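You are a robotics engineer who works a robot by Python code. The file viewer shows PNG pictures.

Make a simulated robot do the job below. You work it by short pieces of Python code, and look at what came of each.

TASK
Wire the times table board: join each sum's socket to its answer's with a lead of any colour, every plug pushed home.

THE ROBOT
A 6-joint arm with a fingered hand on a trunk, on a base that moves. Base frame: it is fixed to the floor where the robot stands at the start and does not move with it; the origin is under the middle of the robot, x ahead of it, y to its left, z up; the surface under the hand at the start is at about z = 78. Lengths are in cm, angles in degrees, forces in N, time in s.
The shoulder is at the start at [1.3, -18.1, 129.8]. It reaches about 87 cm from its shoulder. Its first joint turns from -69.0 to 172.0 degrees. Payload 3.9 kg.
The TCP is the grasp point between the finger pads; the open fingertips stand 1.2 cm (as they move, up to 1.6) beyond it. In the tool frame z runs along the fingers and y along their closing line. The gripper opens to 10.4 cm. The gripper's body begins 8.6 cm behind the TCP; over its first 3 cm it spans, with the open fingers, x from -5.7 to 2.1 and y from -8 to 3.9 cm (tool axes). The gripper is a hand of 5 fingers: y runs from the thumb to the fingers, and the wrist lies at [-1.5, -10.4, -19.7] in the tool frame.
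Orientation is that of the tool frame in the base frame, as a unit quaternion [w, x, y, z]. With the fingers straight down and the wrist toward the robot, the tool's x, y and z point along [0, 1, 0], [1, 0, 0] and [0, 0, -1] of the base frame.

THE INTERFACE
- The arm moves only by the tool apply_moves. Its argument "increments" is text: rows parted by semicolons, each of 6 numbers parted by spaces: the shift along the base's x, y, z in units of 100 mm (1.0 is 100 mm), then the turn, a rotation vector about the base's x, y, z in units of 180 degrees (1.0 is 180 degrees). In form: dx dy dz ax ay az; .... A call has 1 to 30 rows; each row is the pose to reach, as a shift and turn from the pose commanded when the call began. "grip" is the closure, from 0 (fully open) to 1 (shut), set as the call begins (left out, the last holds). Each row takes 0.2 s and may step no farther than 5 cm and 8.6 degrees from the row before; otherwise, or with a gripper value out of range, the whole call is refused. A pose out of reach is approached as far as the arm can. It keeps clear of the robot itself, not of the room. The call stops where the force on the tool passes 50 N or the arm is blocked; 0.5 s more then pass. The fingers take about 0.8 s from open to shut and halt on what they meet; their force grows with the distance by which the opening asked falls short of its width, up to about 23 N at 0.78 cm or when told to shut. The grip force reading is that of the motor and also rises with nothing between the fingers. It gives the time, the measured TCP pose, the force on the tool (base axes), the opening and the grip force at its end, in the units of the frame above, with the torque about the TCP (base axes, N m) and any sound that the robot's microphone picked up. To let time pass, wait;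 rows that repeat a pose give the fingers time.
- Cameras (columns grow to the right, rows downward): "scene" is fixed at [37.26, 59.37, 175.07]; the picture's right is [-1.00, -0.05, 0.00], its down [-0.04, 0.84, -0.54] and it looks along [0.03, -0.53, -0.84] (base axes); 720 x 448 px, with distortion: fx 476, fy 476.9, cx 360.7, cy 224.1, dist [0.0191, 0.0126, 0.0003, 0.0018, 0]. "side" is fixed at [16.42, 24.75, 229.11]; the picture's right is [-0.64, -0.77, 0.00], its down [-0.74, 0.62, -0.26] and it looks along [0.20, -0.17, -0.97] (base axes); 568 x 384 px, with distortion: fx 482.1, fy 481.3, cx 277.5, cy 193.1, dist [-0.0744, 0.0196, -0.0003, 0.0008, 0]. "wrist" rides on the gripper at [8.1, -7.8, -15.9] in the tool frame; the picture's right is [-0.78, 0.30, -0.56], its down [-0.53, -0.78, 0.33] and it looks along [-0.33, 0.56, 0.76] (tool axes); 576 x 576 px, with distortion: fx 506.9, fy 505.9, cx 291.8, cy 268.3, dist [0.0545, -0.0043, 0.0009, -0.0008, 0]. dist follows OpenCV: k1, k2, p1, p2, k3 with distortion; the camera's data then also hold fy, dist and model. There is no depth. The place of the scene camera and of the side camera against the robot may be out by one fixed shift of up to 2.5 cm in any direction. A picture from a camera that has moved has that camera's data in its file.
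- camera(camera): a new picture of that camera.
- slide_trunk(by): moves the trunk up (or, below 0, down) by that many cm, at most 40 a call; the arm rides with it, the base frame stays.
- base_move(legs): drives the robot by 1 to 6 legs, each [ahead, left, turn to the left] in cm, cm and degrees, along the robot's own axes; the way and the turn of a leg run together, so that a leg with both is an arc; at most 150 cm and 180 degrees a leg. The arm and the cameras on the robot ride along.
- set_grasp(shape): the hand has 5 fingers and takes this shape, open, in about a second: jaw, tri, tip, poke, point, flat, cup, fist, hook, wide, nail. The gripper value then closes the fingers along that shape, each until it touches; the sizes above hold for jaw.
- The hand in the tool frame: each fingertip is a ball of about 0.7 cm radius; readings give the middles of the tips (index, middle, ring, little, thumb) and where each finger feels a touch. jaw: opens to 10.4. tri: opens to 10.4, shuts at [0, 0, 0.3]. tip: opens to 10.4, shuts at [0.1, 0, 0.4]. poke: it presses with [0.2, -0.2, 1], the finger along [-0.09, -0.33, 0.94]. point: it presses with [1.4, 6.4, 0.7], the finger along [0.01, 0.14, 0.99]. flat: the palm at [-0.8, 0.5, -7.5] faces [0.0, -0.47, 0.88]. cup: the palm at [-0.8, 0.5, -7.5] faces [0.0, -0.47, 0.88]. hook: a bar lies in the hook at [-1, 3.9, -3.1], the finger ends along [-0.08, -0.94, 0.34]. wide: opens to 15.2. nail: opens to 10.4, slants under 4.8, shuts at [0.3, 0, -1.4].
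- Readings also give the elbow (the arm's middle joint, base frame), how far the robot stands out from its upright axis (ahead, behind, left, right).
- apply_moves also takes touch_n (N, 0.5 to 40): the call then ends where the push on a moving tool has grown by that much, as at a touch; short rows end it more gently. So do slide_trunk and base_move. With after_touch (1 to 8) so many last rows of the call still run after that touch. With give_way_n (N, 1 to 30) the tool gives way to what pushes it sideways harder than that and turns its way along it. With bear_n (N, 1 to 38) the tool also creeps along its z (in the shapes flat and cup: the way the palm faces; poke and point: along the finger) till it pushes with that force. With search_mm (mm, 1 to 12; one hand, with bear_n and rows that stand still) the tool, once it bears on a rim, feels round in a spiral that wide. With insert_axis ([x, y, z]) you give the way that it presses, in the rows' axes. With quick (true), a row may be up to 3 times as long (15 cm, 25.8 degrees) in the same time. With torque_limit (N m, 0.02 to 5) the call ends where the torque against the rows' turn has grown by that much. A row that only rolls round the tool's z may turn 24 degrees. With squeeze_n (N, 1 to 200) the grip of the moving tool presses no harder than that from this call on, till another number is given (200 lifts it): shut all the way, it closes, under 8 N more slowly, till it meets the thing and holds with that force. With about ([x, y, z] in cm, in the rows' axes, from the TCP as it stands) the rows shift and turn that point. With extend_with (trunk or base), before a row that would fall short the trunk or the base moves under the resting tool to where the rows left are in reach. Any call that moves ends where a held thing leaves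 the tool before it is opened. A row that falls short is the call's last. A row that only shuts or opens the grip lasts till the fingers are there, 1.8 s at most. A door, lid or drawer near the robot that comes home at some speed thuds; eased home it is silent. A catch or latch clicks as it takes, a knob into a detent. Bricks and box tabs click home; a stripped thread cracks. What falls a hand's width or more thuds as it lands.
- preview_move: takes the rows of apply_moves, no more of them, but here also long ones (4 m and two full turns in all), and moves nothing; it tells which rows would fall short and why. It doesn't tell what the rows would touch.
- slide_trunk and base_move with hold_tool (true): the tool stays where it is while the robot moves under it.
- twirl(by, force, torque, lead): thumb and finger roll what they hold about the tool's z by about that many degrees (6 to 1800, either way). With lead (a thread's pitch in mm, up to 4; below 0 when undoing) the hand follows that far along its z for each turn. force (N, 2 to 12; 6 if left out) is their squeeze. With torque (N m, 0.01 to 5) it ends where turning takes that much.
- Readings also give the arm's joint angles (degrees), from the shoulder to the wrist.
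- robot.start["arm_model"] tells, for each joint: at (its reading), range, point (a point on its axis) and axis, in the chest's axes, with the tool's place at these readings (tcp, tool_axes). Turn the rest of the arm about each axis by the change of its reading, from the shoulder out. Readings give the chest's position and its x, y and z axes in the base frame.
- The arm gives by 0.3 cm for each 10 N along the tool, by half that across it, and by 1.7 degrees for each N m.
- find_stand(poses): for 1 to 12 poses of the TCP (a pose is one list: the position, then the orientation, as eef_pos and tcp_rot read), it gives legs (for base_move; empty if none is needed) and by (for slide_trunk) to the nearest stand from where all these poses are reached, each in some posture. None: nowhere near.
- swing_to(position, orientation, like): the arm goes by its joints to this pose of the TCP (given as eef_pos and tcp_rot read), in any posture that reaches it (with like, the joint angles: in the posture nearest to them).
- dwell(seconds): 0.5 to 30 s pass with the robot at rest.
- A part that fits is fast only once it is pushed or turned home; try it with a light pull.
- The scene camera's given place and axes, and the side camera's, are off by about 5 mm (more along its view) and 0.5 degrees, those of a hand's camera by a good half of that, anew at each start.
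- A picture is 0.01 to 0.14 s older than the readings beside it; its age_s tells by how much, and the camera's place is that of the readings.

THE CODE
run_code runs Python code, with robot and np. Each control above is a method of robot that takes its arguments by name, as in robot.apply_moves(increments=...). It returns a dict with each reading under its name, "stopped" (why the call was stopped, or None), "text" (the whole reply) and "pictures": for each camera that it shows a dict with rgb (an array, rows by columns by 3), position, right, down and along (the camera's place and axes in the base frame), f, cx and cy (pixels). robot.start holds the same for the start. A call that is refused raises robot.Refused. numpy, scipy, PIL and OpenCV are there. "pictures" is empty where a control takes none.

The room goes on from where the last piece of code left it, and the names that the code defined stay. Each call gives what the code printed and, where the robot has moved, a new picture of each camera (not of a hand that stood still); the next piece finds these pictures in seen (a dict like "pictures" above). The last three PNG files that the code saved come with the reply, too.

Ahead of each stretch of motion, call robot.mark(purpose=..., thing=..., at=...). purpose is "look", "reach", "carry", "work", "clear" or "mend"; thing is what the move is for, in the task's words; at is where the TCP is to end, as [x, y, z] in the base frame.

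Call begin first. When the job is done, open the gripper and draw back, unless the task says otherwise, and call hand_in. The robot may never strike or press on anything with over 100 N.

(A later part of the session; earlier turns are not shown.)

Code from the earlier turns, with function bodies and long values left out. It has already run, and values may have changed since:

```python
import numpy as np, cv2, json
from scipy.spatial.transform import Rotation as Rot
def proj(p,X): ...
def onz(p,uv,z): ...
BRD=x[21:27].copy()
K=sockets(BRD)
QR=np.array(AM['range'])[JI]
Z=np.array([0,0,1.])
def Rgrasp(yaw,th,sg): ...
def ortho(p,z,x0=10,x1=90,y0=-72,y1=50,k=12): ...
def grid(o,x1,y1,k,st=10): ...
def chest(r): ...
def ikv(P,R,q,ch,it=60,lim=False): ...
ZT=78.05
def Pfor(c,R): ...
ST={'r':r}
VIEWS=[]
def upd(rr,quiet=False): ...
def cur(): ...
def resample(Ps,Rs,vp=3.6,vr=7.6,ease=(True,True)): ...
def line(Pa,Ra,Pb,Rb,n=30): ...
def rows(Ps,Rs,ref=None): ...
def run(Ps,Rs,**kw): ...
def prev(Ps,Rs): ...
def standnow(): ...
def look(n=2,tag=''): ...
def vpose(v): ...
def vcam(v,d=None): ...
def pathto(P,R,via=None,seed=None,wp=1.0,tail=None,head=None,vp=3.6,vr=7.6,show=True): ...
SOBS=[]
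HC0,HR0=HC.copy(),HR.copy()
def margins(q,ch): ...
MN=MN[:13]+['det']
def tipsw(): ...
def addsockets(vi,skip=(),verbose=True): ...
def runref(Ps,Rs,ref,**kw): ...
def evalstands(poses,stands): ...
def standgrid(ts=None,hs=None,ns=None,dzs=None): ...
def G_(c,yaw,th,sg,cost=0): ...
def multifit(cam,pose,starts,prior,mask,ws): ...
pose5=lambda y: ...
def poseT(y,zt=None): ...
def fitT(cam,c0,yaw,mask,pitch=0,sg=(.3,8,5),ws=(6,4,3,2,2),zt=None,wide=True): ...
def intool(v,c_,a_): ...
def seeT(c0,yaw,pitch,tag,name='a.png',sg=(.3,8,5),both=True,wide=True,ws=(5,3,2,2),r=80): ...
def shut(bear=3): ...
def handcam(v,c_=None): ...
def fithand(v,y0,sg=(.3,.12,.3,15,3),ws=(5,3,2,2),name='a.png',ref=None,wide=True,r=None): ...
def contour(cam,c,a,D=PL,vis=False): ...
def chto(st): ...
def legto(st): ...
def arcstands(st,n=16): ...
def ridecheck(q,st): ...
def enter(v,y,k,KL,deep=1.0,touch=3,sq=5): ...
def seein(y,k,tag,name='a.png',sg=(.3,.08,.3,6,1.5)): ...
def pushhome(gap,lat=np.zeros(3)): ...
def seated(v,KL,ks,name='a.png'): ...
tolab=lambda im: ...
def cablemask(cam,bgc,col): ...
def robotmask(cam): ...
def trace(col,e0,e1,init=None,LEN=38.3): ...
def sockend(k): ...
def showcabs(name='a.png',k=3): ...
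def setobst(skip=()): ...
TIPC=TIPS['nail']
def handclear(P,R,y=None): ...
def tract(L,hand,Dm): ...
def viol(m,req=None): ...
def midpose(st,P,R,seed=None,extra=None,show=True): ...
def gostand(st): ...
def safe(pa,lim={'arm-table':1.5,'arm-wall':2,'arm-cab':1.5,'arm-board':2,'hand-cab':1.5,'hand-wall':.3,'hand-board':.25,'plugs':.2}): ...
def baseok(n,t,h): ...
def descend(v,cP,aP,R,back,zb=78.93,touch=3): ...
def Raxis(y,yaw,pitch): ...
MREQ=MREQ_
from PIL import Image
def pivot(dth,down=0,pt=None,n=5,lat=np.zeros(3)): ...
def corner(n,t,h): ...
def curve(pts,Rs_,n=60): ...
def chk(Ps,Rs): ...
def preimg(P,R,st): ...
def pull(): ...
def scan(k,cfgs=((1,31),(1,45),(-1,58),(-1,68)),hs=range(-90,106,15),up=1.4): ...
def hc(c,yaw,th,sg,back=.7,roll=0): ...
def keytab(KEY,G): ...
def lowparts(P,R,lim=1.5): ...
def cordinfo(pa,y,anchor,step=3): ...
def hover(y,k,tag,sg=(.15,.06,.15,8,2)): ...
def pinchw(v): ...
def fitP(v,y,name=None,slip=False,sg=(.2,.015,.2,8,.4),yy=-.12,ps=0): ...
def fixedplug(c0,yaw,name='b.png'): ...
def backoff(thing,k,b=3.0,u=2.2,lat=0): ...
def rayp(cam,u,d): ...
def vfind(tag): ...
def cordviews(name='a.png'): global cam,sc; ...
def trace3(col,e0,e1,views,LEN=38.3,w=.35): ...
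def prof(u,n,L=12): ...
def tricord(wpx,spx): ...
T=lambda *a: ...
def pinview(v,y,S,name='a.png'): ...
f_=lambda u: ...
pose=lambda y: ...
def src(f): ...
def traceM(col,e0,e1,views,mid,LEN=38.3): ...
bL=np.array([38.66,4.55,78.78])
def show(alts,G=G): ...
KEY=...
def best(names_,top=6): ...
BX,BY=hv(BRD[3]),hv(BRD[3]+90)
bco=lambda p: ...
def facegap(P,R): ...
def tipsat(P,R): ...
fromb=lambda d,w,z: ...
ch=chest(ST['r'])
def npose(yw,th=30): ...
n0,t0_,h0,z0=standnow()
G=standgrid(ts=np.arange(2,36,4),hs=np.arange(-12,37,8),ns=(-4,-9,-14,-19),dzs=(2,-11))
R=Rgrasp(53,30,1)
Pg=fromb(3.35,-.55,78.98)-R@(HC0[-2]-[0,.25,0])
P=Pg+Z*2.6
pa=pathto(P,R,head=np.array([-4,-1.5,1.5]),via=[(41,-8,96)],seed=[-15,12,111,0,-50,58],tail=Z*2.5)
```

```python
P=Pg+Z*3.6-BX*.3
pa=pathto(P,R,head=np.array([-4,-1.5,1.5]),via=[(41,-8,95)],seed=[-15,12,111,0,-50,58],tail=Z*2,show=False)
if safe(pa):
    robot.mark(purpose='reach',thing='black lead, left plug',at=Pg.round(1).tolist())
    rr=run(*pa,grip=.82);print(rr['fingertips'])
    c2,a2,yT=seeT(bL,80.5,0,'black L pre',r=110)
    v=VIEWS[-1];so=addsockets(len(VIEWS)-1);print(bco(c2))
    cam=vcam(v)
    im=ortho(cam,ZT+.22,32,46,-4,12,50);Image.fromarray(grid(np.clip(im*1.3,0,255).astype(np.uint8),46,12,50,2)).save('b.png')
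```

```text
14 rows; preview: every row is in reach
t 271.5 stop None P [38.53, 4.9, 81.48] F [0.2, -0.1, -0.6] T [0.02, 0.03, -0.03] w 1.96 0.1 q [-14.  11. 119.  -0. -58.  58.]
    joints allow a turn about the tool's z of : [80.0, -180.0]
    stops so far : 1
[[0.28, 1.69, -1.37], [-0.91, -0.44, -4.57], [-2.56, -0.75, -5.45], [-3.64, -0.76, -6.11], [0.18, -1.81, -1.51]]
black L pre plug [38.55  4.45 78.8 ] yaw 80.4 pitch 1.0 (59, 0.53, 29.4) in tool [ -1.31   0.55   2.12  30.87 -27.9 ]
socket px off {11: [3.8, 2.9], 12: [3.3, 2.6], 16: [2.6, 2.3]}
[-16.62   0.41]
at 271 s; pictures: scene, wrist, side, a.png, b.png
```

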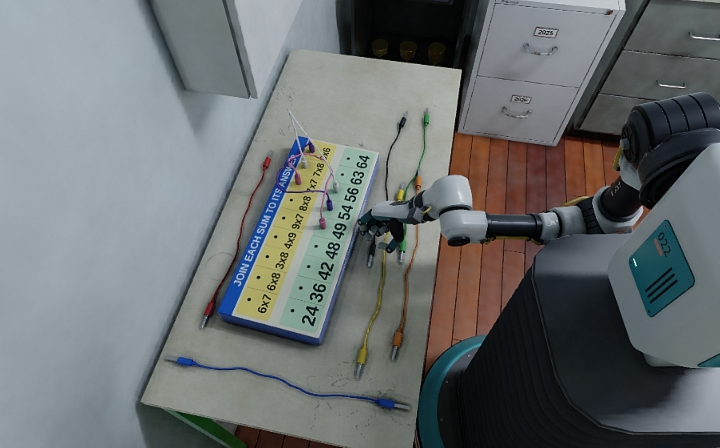

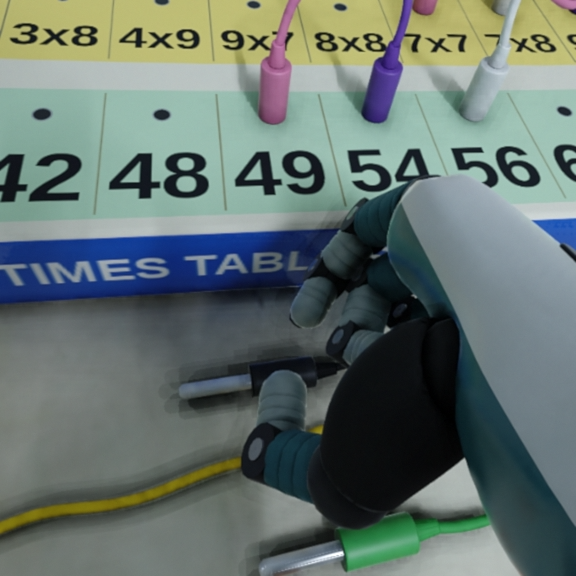

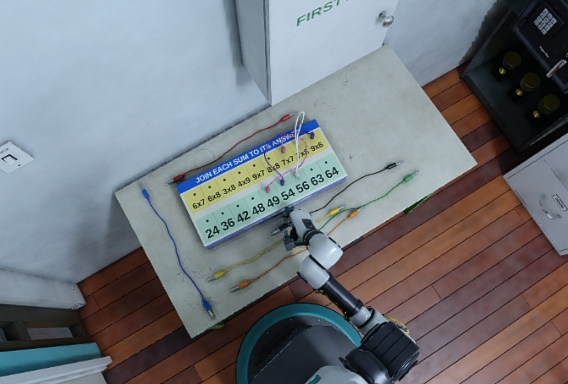

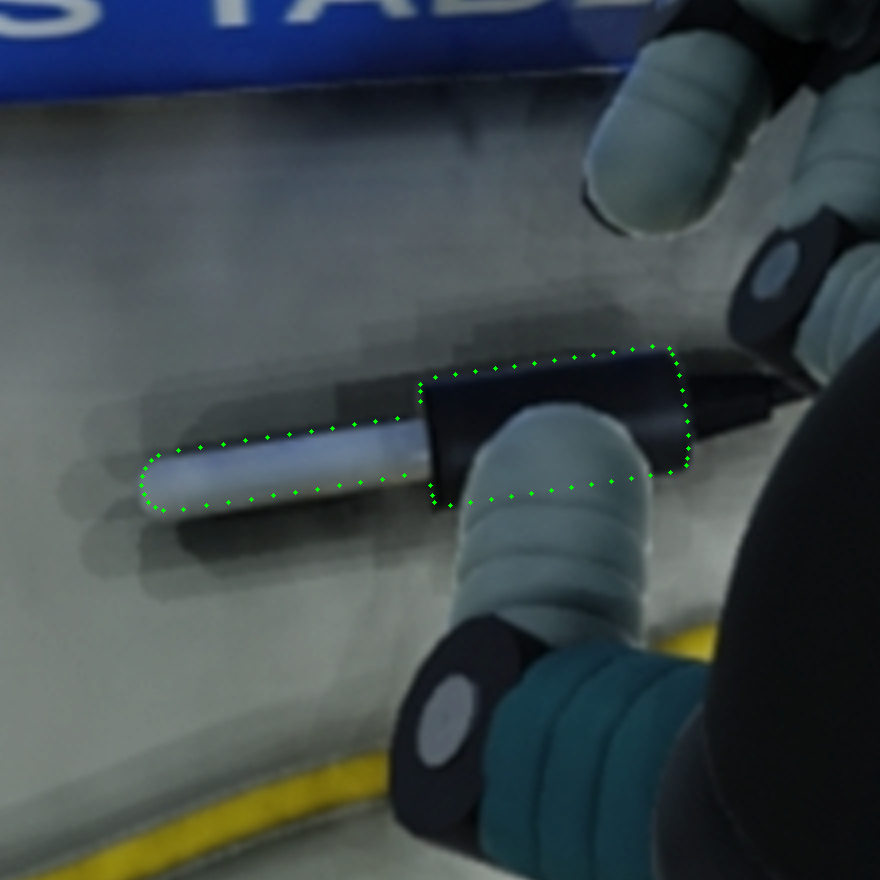

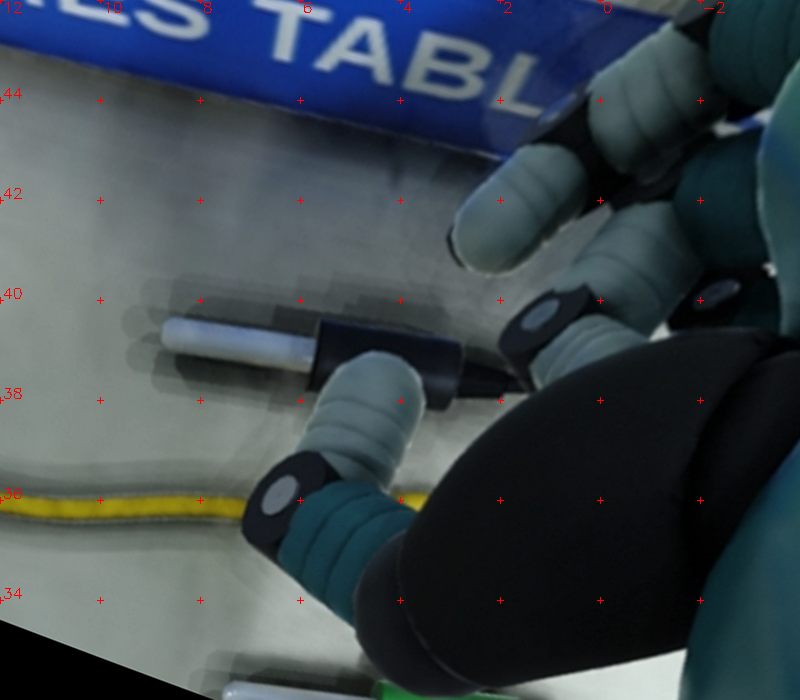

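```python
print(len(VIEWS))
byv={}
for vi,k,p in SOBS:
    byv.setdefault(vi,[]).append(p-proj(vcam(VIEWS[vi]),K[k]))
for vi in sorted(byv)[-30:]:print(vi,VIEWS[vi]['tag'],len(byv[vi]),np.mean(byv[vi],0).round(1),np.round(VIEWS[vi]['st'],1),'Rc' in VIEWS[vi])
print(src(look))
v=VIEWS[-1];print(vpose(v)[0]-v['P'],np.degrees(Rot.from_matrix(vpose(v)[1]@v['R'].T).as_rotvec()))
```

```text
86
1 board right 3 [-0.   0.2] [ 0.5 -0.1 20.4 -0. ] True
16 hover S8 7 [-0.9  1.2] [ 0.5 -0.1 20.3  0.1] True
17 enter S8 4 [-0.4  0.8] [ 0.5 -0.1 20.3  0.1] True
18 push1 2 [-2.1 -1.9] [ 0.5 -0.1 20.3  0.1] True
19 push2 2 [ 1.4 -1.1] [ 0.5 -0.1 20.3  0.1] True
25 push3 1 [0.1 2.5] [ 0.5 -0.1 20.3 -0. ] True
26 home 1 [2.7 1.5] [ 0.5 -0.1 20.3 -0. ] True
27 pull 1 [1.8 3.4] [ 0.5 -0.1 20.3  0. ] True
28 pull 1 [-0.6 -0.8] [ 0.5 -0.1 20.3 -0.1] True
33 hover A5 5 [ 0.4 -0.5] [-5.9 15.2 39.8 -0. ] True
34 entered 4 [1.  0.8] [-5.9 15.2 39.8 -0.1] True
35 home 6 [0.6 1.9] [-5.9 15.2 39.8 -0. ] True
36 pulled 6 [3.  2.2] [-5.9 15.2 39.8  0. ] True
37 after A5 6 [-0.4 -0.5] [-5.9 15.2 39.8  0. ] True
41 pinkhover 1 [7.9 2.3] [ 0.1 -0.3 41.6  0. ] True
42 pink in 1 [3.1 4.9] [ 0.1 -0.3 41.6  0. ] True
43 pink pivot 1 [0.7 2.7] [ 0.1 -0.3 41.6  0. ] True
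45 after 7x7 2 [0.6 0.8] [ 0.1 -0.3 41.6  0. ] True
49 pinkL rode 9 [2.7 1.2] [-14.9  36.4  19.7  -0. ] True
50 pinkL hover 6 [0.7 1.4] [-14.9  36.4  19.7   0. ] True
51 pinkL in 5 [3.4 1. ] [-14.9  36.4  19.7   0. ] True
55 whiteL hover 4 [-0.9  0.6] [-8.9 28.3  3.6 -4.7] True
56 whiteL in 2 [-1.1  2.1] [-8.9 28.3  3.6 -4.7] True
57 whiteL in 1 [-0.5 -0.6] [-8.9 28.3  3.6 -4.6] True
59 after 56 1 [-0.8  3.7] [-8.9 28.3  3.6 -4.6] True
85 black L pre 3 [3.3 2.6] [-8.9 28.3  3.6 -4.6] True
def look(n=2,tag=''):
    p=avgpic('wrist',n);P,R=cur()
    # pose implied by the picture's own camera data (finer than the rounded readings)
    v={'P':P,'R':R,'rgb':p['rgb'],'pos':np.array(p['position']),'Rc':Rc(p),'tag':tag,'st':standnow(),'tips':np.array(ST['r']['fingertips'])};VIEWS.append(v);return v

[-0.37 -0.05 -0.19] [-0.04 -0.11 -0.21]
at 271 s; pictures: none, as the robot has not moved
```

```python
c2,a2,yT=seeT(bL,80.5,0,'black L pre2',r=110)
v=VIEWS[-1];so=addsockets(len(VIEWS)-1);print(bco(c2),vpose(v)[0],v['P'])
cam=vcam(v)
# board face at table level, yellow cord
for uv in((100,297),(200,293),(280,290)):print('face',bco(onz(cam,np.array(uv,float),ZT)))
for uv in((200,476),(238,462),(318,430)):print('cord',bco(onz(cam,np.array(uv,float),ZT+.22)))
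for uv in((100,241),(200,234),(300,229)):print('edge',bco(onz(cam,np.array(uv,float),BRD[2])))
```

```text
black L pre2 plug [38.56  4.46 78.8 ] yaw 80.7 pitch 1.0 (59, 0.47, 31.5) in tool [ -1.29   0.55   2.13  30.85 -28.16]
socket px off {11: [3.8, 2.9], 12: [3.3, 2.6], 16: [2.7, 2.3]}
[-16.61   0.42] [38.16  4.85 81.29] [38.53  4.9  81.48]
face [-11.72   8.36]
face [-11.84   3.77]
face [-11.94  -0.13]
cord [-20.22   4.  ]
cord [-19.88   2.51]
cord [-18.98  -0.88]
edge [-12.23   7.33]
edge [-12.08   3.55]
edge [-12.04  -0.54]
at 271 s; pictures: a.png
```

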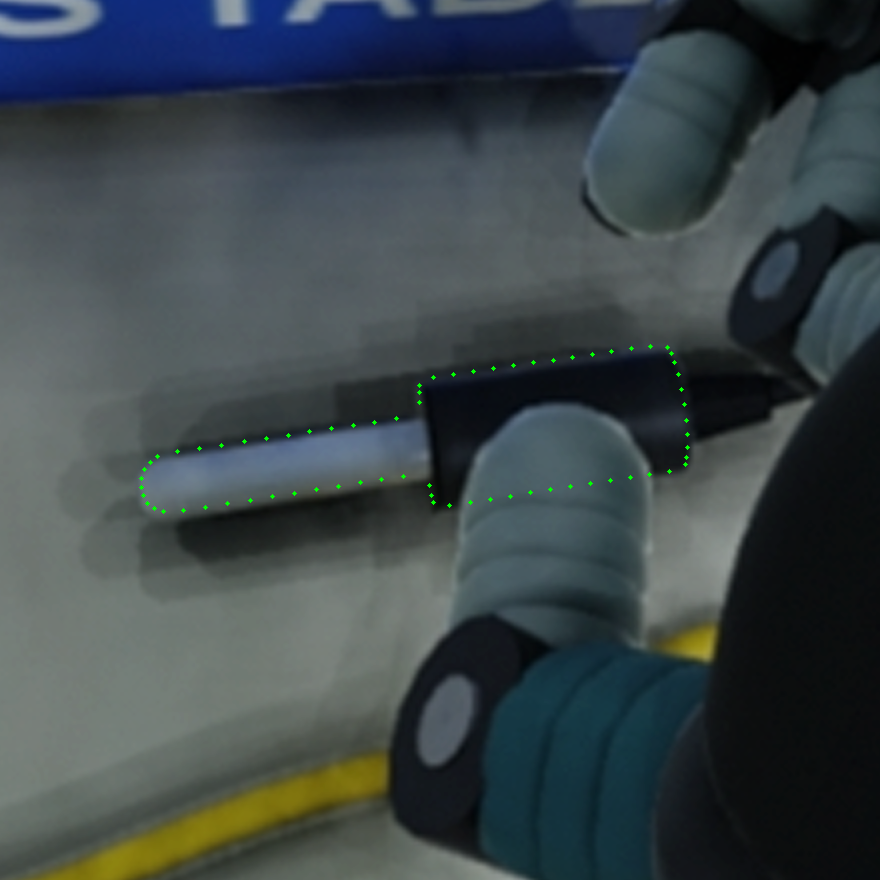

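```python
R=Rgrasp(50,30,1);ti=np.array(ST['r']['fingertips'])
Pg=np.r_[BRD[:2],79.0]+BX*(-15.3)+BY*(-1.7)-R@ti[0];R2=Rgrasp(55,30,1);P2=Pg+R@ti[0]-BX*1.9+BY*.2-R2@ti[0]
print('gap',facegap(Pg,R),[bco(Pg+R@t).round(2) for t in ti[[0,4]]],[bco(P2+R2@t).round(2) for t in ti[[0,4]]],handclear(Pg,R).round(2),lowparts(Pg,R,1.0))
ref=vpose(v)
a=resample(*line(*ref,Pg+Z*2.3,R),vp=.9,vr=3,ease=(True,False))
Ps=np.r_[a[0],[Pg+Z*h for h in(1.8,1.3,.85,.45,.18,0)]];Rs=np.r_[a[1],[R]*6]
b=line(Pg,R,P2,R2,5)
chk(np.r_[Ps,b[0]],np.r_[Rs,b[1]]);t=prev(np.r_[Ps,b[0]],np.r_[Rs,b[1]])
if 'every row' in t:
    robot.mark(purpose='reach',thing='black lead, left plug',at=Pg.round(1).tolist())
    rr=runref(Ps,Rs,ref,touch_n=3);print(tipsw()[[0,4]].round(2))
    if not rr['stopped'] and np.linalg.norm(rr['contact_force'])<2.5:
        robot.mark(purpose='work',thing='draw the black plug off the board face',at=P2.round(1).tolist())
        rr=runref(b[0][1:],b[1][1:],(Pg,R),touch_n=6);print(tipsw()[[0,4]].round(2))
```

```text
gap 0.4404815935444141 [array([-15.3,  -1.7]), array([-18.48,  -0.23])] [array([-17.2,  -1.5]), array([-20.5 ,  -0.31])] [ 0.2  34.72 -0.16  7.12  9.58] [([39.5, 1.8], 0.2, 0.7), ([36.5, 4.4], 0.22, 0.7), ([40.4, 0.7], 0.38, 0.8), ([37.1, -0.9], 0.44, 0.9), ([35.3, -1.6], 0.56, 0.8), ([34.5, 5.4], 0.76, 0.8), ([35.6, 0.4], 0.92, 0.8), ([39.1, -0.2], 0.99, 0.9)]
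arm-table 8.7, arm-wall 46.3, arm-cab 35.8, arm-board 13.2, hand-table 0.2, hand-wall 34.7, hand-cab 31.9, hand-board -0.2, self 1.3, plugs 6.7, joint 25.8, -j6 48.2, elbow 111.3, det 15.8
hand [ 0.2  34.72 -0.16  6.71  8.32] q end [-19.  14. 114.   3. -48.  58.]
15 rows; preview: every row is in reach
t 274.6 stop None P [38.79, 3.26, 77.74] F [-0.5, 0.4, -0.7] T [0.0, 0.03, -0.02] w 1.96 0.1 q [-14.  12. 111.  -2. -50.  62.]
    joints allow a turn about the tool's z of : [90.0, -190.0]
    stops so far : 1
[[39.82  1.84 79.06]
 [37.01  3.94 79.14]]
t 276.2 stop None P [36.97, 3.94, 77.72] F [-0.1, 0.8, 0.6] T [-0.03, 0.0, -0.02] w 1.96 0.1 q [-18.  14. 114.   4. -49.  57.]
    joints allow a turn about the tool's z of : [90.0, -190.0]
    stops so far : 1
[[38.12  2.62 79.05]
 [35.14  4.6  79.16]]
at 276 s; pictures: scene, wrist, side
```

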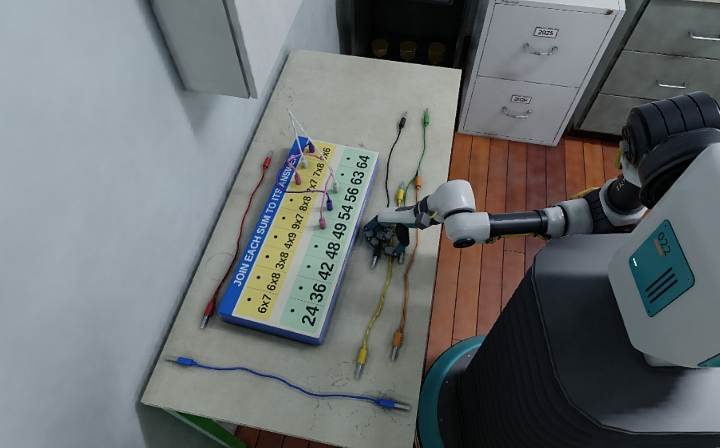

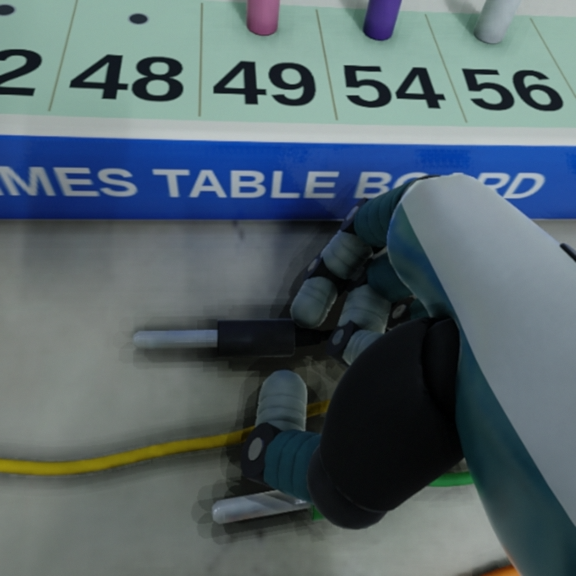

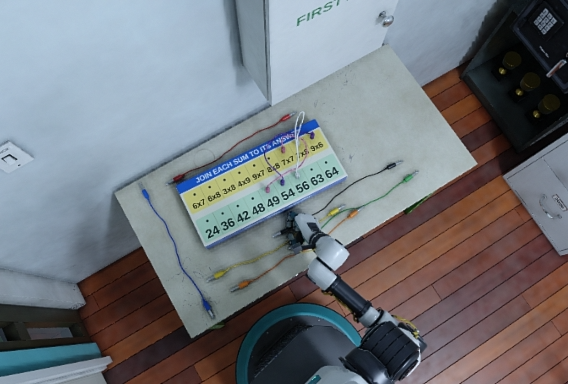

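```python
c2,a2,yT=seeT(np.array([37.4,4.6,78.8]),74,0,'black L drawn',sg=(.6,10,3),r=110)
v=VIEWS[-1];print(bco(c2),vpose(v)[0],v['P'])
cam=vcam(v)
for uv in((200,444),(238,437),(318,408)):print('cord',bco(onz(cam,np.array(uv,float),ZT+.22)))
for yw in(yT[2],yT[2]-4,yT[2]-8):
    R=Rgrasp(yw,30,1);g=c2-a2*.7;g[2]=78.93;P=Pfor(g,R);print(yw,facegap(P,R),[bco(P+R@t).round(2) for t in ti[[0,4]]])
```

```text
black L drawn plug [37.34  4.57 78.79] yaw 78.1 pitch 0.6 (39, 0.53, 17.7) in tool [  1.25   0.25  -0.64  30.97 -22.7 ]
[-17.83   0.26] [36.7   4.08 77.61] [36.97  3.94 77.72]
cord [-21.41   2.61]
cord [-21.26   1.36]
cord [-20.42  -1.48]
78.14947201574586 0.20158107898791788 [array([-16.03,  -0.32]), array([-19.53,  -0.53])]
74.14947201574586 0.2921514171604066 [array([-16.02,  -0.45]), array([-19.53,  -0.41])]
70.14947201574586 0.40671512866163295 [array([-16.03,  -0.57]), array([-19.52,  -0.29])]
at 277 s; pictures: a.png
```

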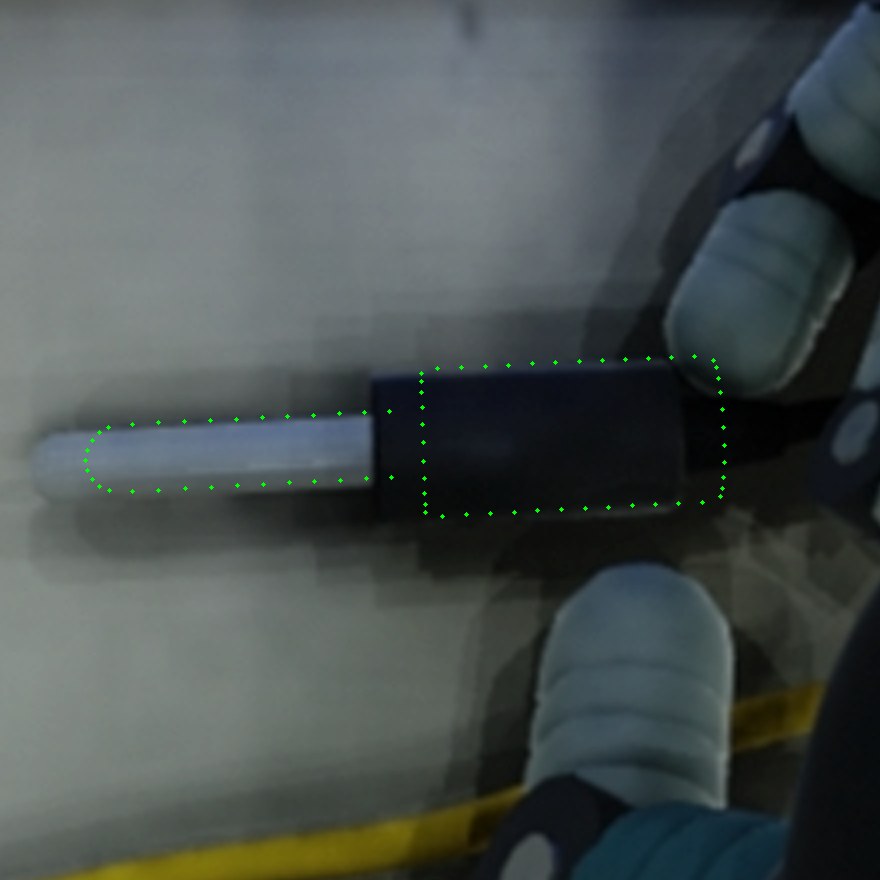

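```python
c2,a2,yT=seeT(c2+a2*.45,78,0,'black L drawn2',sg=(.15,4,2),r=110,wide=False,ws=(3,2,2))
v=VIEWS[-1];print(bco(c2));ref=vpose(v)
R=Rgrasp(yT[2]-3,30,1);g=c2-a2*.7-BX*.15;g[2]=78.93;P=Pfor(g,R);print(facegap(P,R),handclear(P,R).round(2),lowparts(P,R,1.0))
from scipy.spatial.transform import Slerp
sl=Slerp([0,1],Rot.from_matrix([ref[1],R]));g0=ref[0]+ref[1]@TIPC
Ps=[];Rs=[]
for s,(su,sw,sz) in zip((.12,.35,.62,.85,1,1),((.4,.05,0),(.8,.3,0),(1,.65,.1),(1,.9,.3),(1,1,.7),(1,1,1))):
    R_=sl(s).as_matrix();d=g-g0;gg=g0+BX*(d@BX)*su+BY*(d@BY)*sw+Z*d[2]*sz;Ps.append(Pfor(gg,R_));Rs.append(R_)
    print([ (bco(Ps[-1]+R_@t)-bco(c2)).round(2) for t in ti[[0,4]]],round(facegap(Ps[-1],R_),2))
Ps,Rs=np.array(Ps),np.array(Rs)
```

```text
black L drawn2 plug [37.42  5.02 78.78] yaw 78.7 pitch -0.2 (49, 0.28, 31.8) in tool [  1.61   0.06  -0.42  30.04 -23.28]
[-17.85   0.72]
0.4183443533706036 [ 0.13 34.49 -0.18  7.17  9.47] [([39.2, 3.8], 0.13, 0.7), ([35.3, 4.8], 0.15, 0.7), ([40.5, 3.2], 0.31, 0.8), ([38.2, 0.3], 0.37, 0.9), ([36.9, -1.1], 0.49, 0.8), ([33.0, 4.9], 0.69, 0.8), ([36.3, 0.9], 0.85, 0.8), ([39.7, 1.8], 0.92, 0.9), ([35.7, -0.5], 0.95, 0.7), ([37.1, 2.6], 0.97, 0.8)]
[array([ 1.19, -2.01]), array([-2.16, -0.99])] 1.46
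[array([ 1.49, -1.66]), array([-1.93, -0.91])] 0.98
[array([ 1.65, -1.19]), array([-1.83, -0.78])] 0.64
[array([ 1.66, -0.84]), array([-1.84, -0.71])] 0.5
[array([ 1.66, -0.66]), array([-1.84, -0.71])] 0.42
[array([ 1.66, -0.66]), array([-1.84, -0.71])] 0.42
at 277 s; pictures: a.png
```

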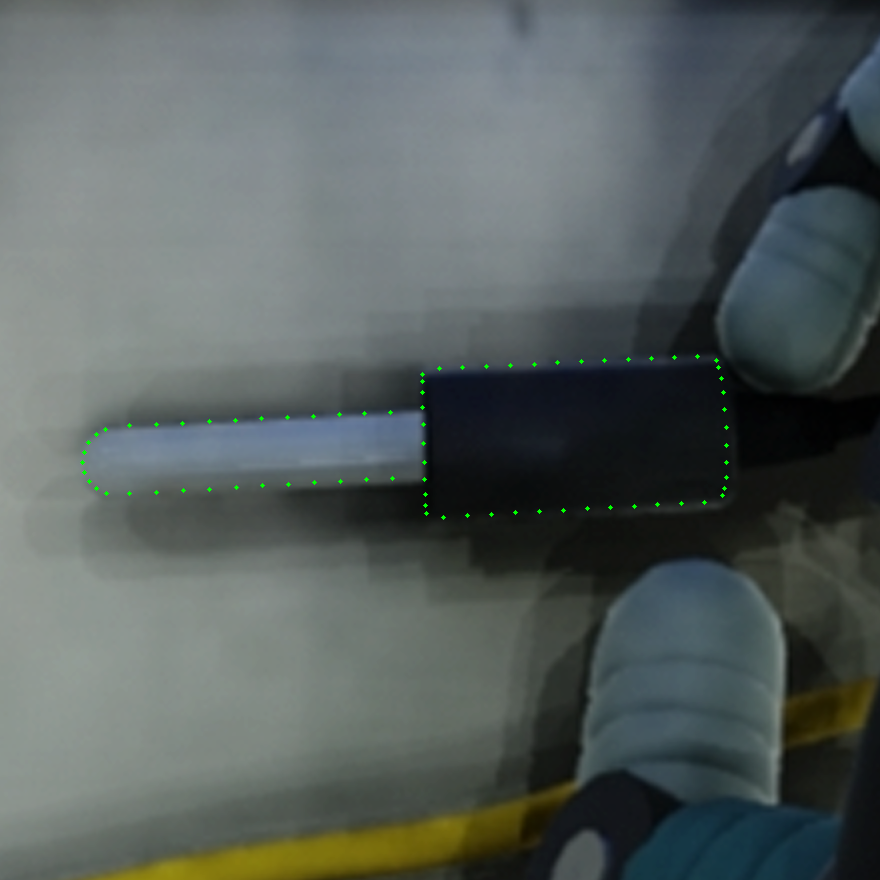

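```python
robot.mark(purpose='reach',thing='black lead, left plug',at=P.round(1).tolist())
rr=runref(Ps,Rs,ref,touch_n=4);print('target',P,tipsw()[[0,4]].round(2).tolist())
if not rr['stopped']:
    rr=shut()
    v=look(2,'black L held');y0=intool(v,c2,a2);t_=rr['touch'];print(y0,t_)
    yh0=fitP(v,y0,name='a.png',sg=(.15,.02,.15,2,1.5),yy=(t_[0][1]+t_[4][1])/2,ps=y0[4]*.5)
```

```text
t 278.4 stop None P [37.65, 4.85, 77.66] F [-0.9, 0.5, 0.6] T [-0.06, 0.02, 0.0] w 1.92 0.0 q [-15.  24. 113.  30. -48.  35.]
    joints allow a turn about the tool's z of : [100.0, -140.0]
    stops so far : 1
target [37.37  4.87 77.6 ] [[39.18, 4.0, 78.98], [35.89, 4.77, 79.09]]
t 280.6 stop None P [37.61, 4.69, 77.46] F [-0.7, -1.7, 2.1] T [-0.05, 0.0, -0.02] w 0.84 5.2 q [-15.  24. 112.  30. -48.  35.]
    mean force : [-0.05, -0.57, 2.69]
    touch : [[0.47, 0.55, -0.75], None, None, None, [0.72, -0.86, -0.94]]
    joints allow a turn about the tool's z of : [100.0, -140.0]
    stops so far : 1
[0.44, 1.06, -1.48] [0.35, -1.26, -1.53] [[38.550015492548965, 4.081851199471572, 78.96137467348552], [36.27575656281588, 4.551686966442819, 78.96055454918483]]
[ 0.98 -0.07 -0.99 29.74 -3.09] [[0.47, 0.55, -0.75], None, None, None, [0.72, -0.86, -0.94]]
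in hand [ 0.99 -0.15 -1.02 29.21 -1.08] (36, 0.75, 14.2) tip [ 4.79 -0.23  1.1 ]
at 281 s; pictures: scene, wrist, side, a.png
```

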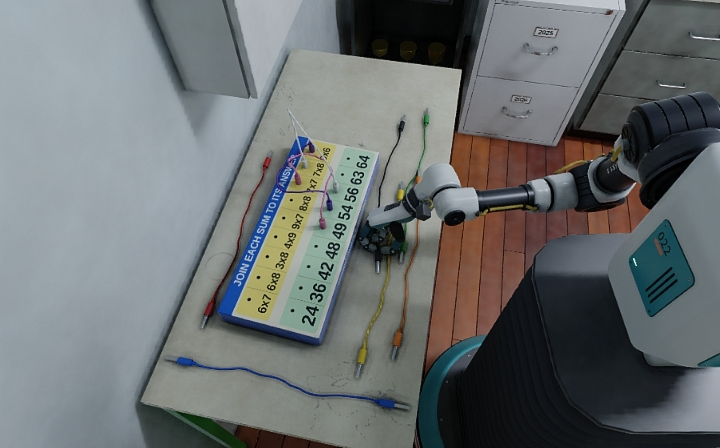

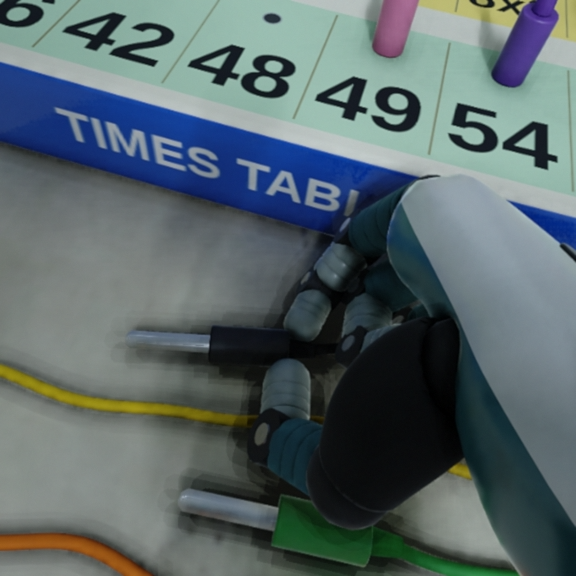

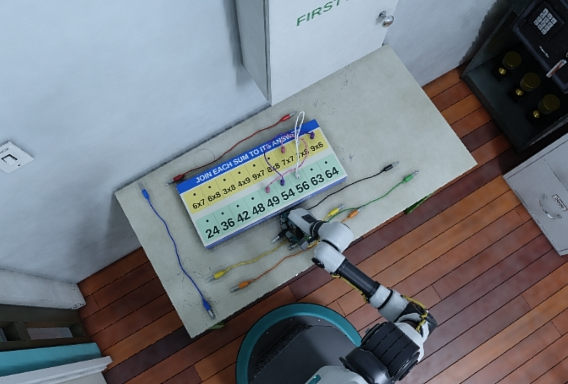

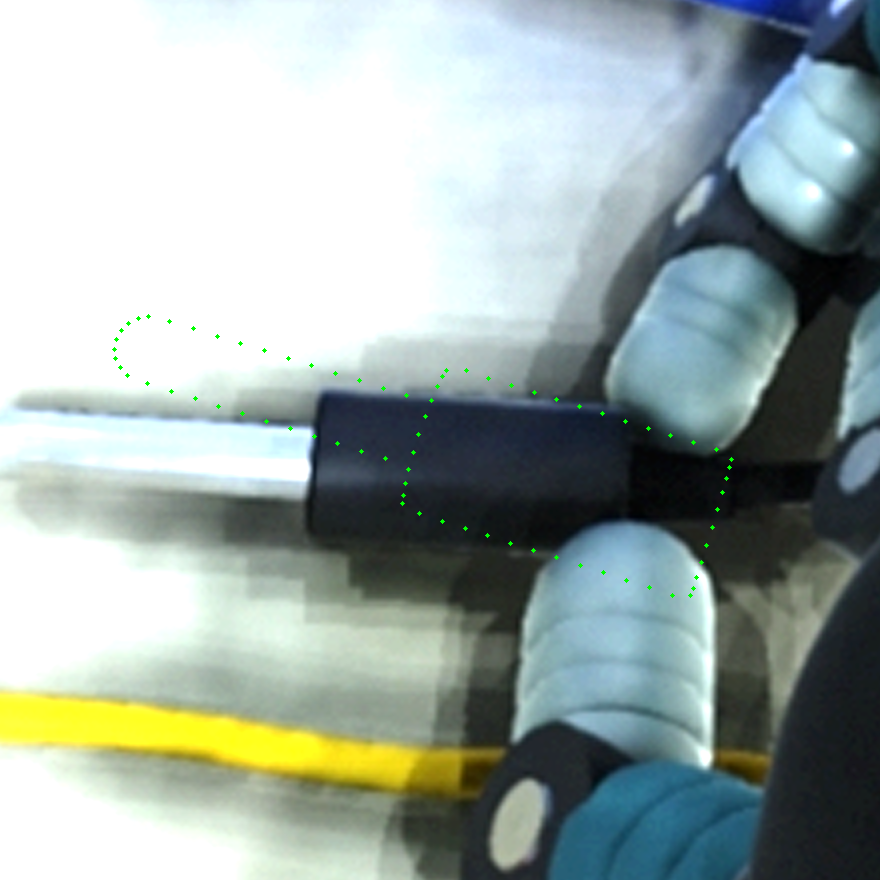

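```python
Pa,Ra=cur()
robot.mark(purpose='mend',thing='black lead, left plug: grip the body anew',at=(Pa+a2*1).round(1).tolist())
rr=upd(robot.apply_moves(increments=rows([Pa+Z*.45],[Ra]),grip=.82))
c2,a2,yT=seeT(c2+a2*.95-BX*.1,87,0,'black L again',sg=(.25,5,2),r=110,ws=(4,3,2,2))
v=VIEWS[-1];print(bco(c2),vpose(v)[0],rr['fingertips'])
for yw in(yT[2],yT[2]-3):
    R=Rgrasp(yw,28,1);g=c2-a2*.6;g[2]=78.93;P=Pfor(g,R);print(yw,facegap(P,R),[bco(P+R@t).round(2) for t in ti[[0,4]]],lowparts(P,R,.6))
```

```text
t 281.3 stop None P [37.55, 4.67, 77.74] F [0.6, -0.8, -0.2] T [0.0, 0.04, 0.0] w 1.65 0.0 q [-15.  24. 113.  30. -49.  35.]
    joints allow a turn about the tool's z of : [100.0, -140.0]
    stops so far : 1
black L again plug [37.35  5.91 78.78] yaw 92.9 pitch 0.3 (58, 0.55, 28.9) in tool [  1.61  -0.22  -0.2   30.49 -17.18]
[-18.11   1.57] [37.25  4.61 77.8 ] [[0.3, 1.6, -1.47], [-0.89, -0.54, -4.92], [-2.48, -0.76, -5.91], [-3.71, -0.75, -6.46], [0.23, -1.62, -1.37]]
92.89709247622238 0.23405674937888887 [array([-16.25,   1.56]), array([-19.58,   0.48])] [([39.5, 5.4], 0.13, 0.7), ([35.5, 5.2], 0.15, 0.7), ([40.9, 5.2], 0.32, 0.8), ([39.6, 1.8], 0.5, 0.9)]
89.89709247622238 0.2274348456461709 [array([-16.22,   1.47]), array([-19.61,   0.56])] [([39.5, 5.3], 0.13, 0.7), ([35.5, 5.3], 0.15, 0.7), ([40.9, 5.0], 0.32, 0.8), ([39.4, 1.7], 0.5, 0.9)]
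at 282 s; pictures: scene, wrist, side, a.png
```

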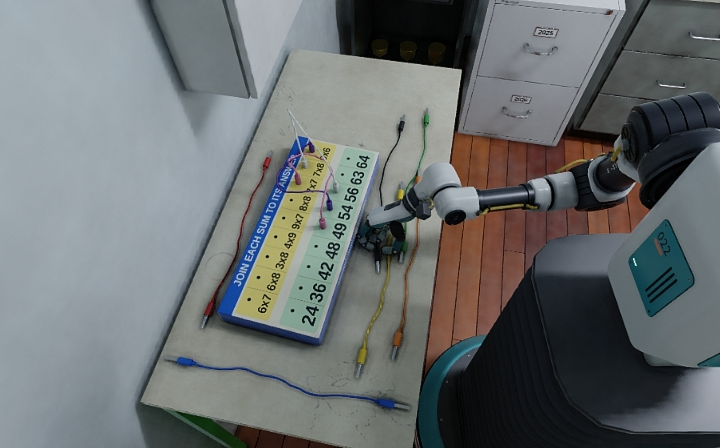

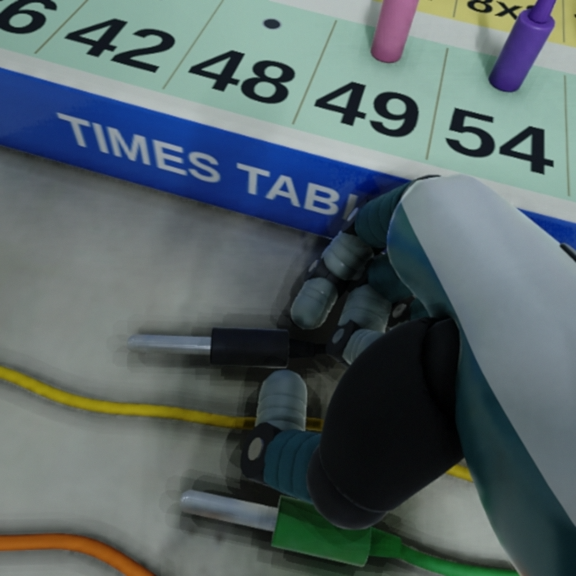

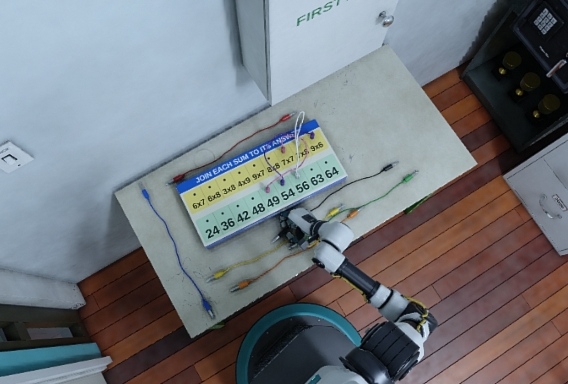

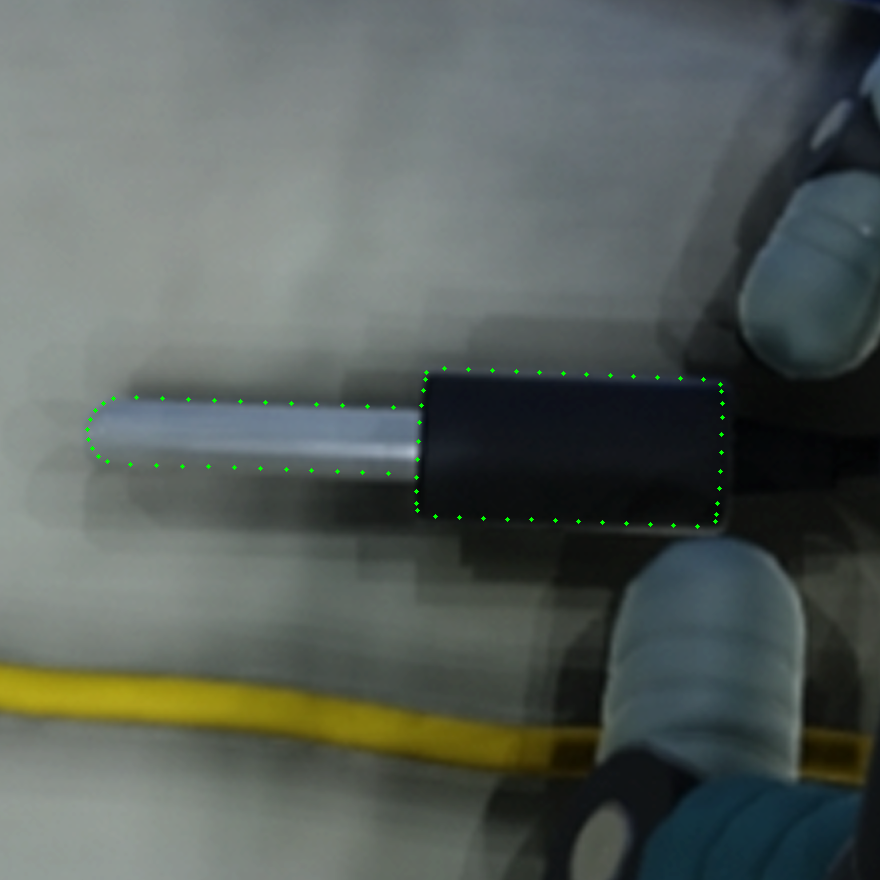

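```python
ref=vpose(v);R=Rgrasp(91,28,1);g=c2-a2*.55-BX*.05;g[2]=78.93;P=Pfor(g,R)
sl=Slerp([0,1],Rot.from_matrix([ref[1],R]));g0=ref[0]+ref[1]@TIPC;Ps=[];Rs=[]
for s,z in zip((.2,.5,.8,1,1,1),(.45,.5,.5,.4,.15,0)):
    R_=sl(s).as_matrix();gg=g0+(g-g0)*s;gg[2]=g[2]+z;Ps.append(Pfor(gg,R_));Rs.append(R_)
Ps,Rs=np.array(Ps),np.array(Rs);chk(Ps,Rs)
robot.mark(purpose='mend',thing='black lead, left plug: grip the body anew',at=P.round(1).tolist())
rr=runref(Ps,Rs,ref,touch_n=4);print('target',P,tipsw()[[0,4]].round(2).tolist())
c3,a3,yT=seeT(c2,93,0,'black L between',sg=(.25,5,2),r=110,ws=(4,3,2,2));v=VIEWS[-1];print(vpose(v)[0],'pinch behind centre',(c3-pinchw(v))@a3)
```

```text
arm-table 8.9, arm-wall 42.2, arm-cab 32.3, arm-board 9.6, hand-table 0.1, hand-wall 34.2, hand-cab 31.6, hand-board -0.3, self 6.1, plugs 6.8, joint 31.2, -j6 48.4, elbow 110.1, det 16.8
hand [ 0.13 34.2  -0.31  6.82  8.48] q end [-11.  28. 110.  45. -53.  16.]
t 283.4 stop None P [37.69, 6.09, 77.52] F [-0.6, 0.1, 0.2] T [0.0, 0.01, -0.02] w 1.93 0.1 q [-10.  27. 110.  44. -54.  17.]
    joints allow a turn about the tool's z of : [100.0, -120.0]
    stops so far : 1
target [37.42  5.87 77.58] [[39.4, 5.75, 78.9], [35.94, 5.65, 78.96]]
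black L between plug [37.51  5.92 78.78] yaw 93.1 pitch -0.1 (61, 0.29, 36.4) in tool [ 0.57 -0.05 -1.02 28.03 -2.49]
[37.56  5.9  77.61] pinch behind centre 0.4130347832942434
at 283 s; pictures: scene, wrist, side, a.png
```

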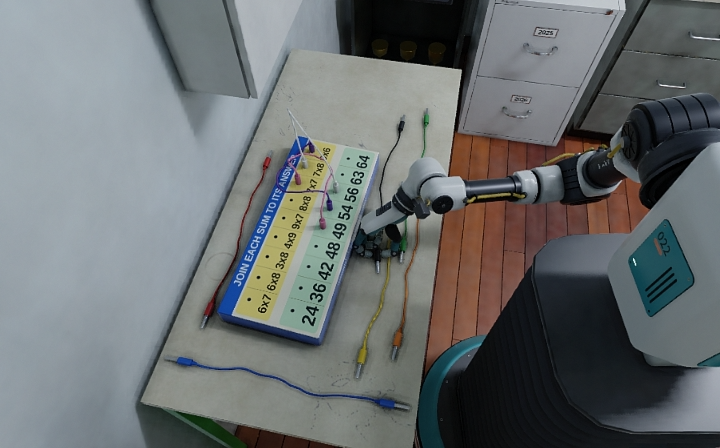

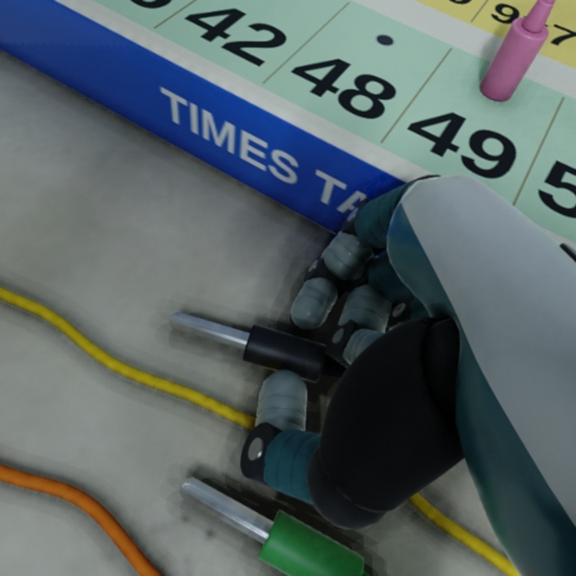

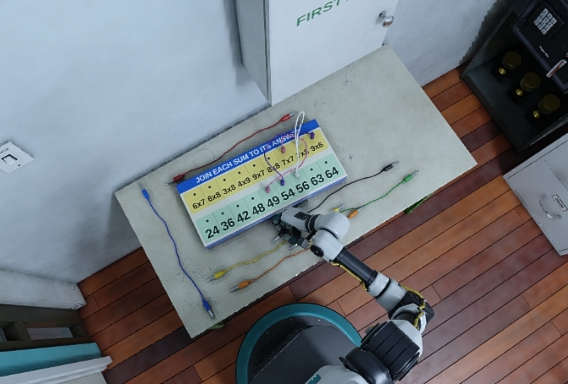

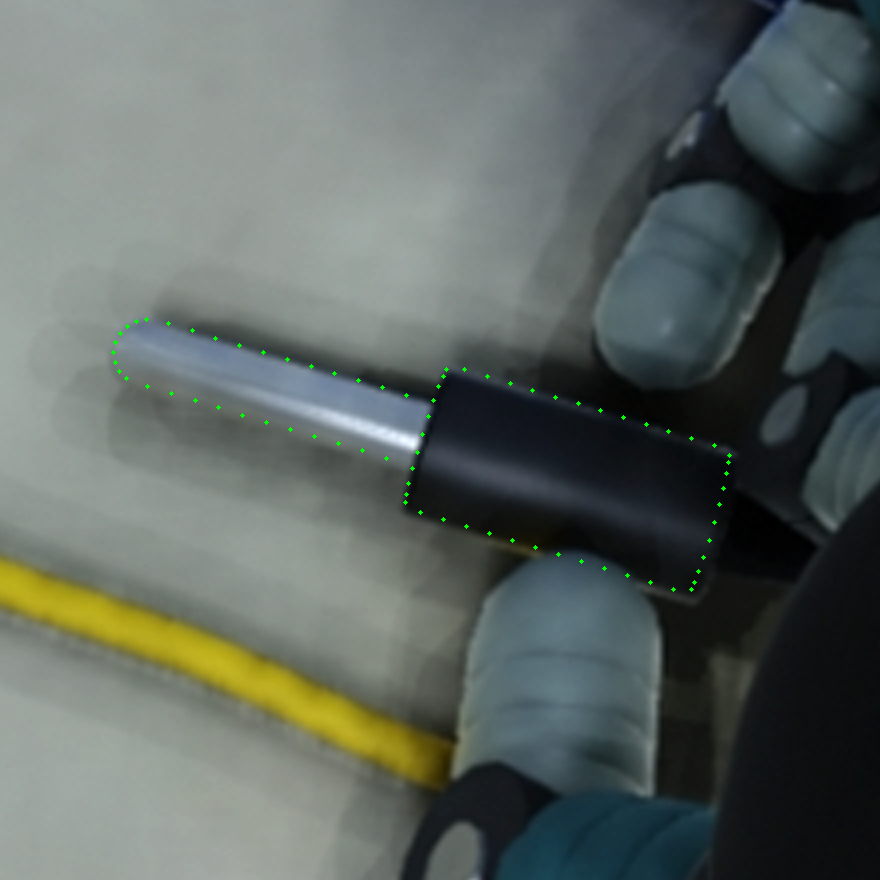

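```python
rr=shut()
v=look(2,'black L held');y0=intool(v,c3,a3);t_=rr['touch'];print(y0,t_)
yh0=fitP(v,y0,name='a.png',sg=(.15,.02,.15,2,1.5),yy=(t_[0][1]+t_[4][1])/2,ps=y0[4]*.5)
```

```text
t 285.4 stop None P [37.71, 6.09, 77.51] F [-0.5, 0.1, 4.0] T [-0.02, -0.03, 0.02] w 0.86 5.0 q [-10.  27. 110.  44. -54.  17.]
    mean force : [-0.59, -0.06, 3.09]
    touch : [[0.35, 0.61, -1.32], None, None, None, [0.33, -0.74, -1.25]]
    joints allow a turn about the tool's z of : [100.0, -120.0]
    stops so far : 1
[0.29, 1.04, -1.43] [0.28, -1.27, -1.47] [[38.75903814222212, 5.690625087523456, 78.90664550099427], [36.44978614268624, 5.6281610271552776, 78.94204950926849]]
[ 0.54 -0.06 -1.11 27.98 -2.48] [[0.35, 0.61, -1.32], None, None, None, [0.33, -0.74, -1.25]]
in hand [ 0.56 -0.07 -1.1  29.48 -1.96] (71, 0.47, 45.4) tip [ 4.35 -0.22  1.04]
at 285 s; pictures: scene, wrist, side, a.png
```

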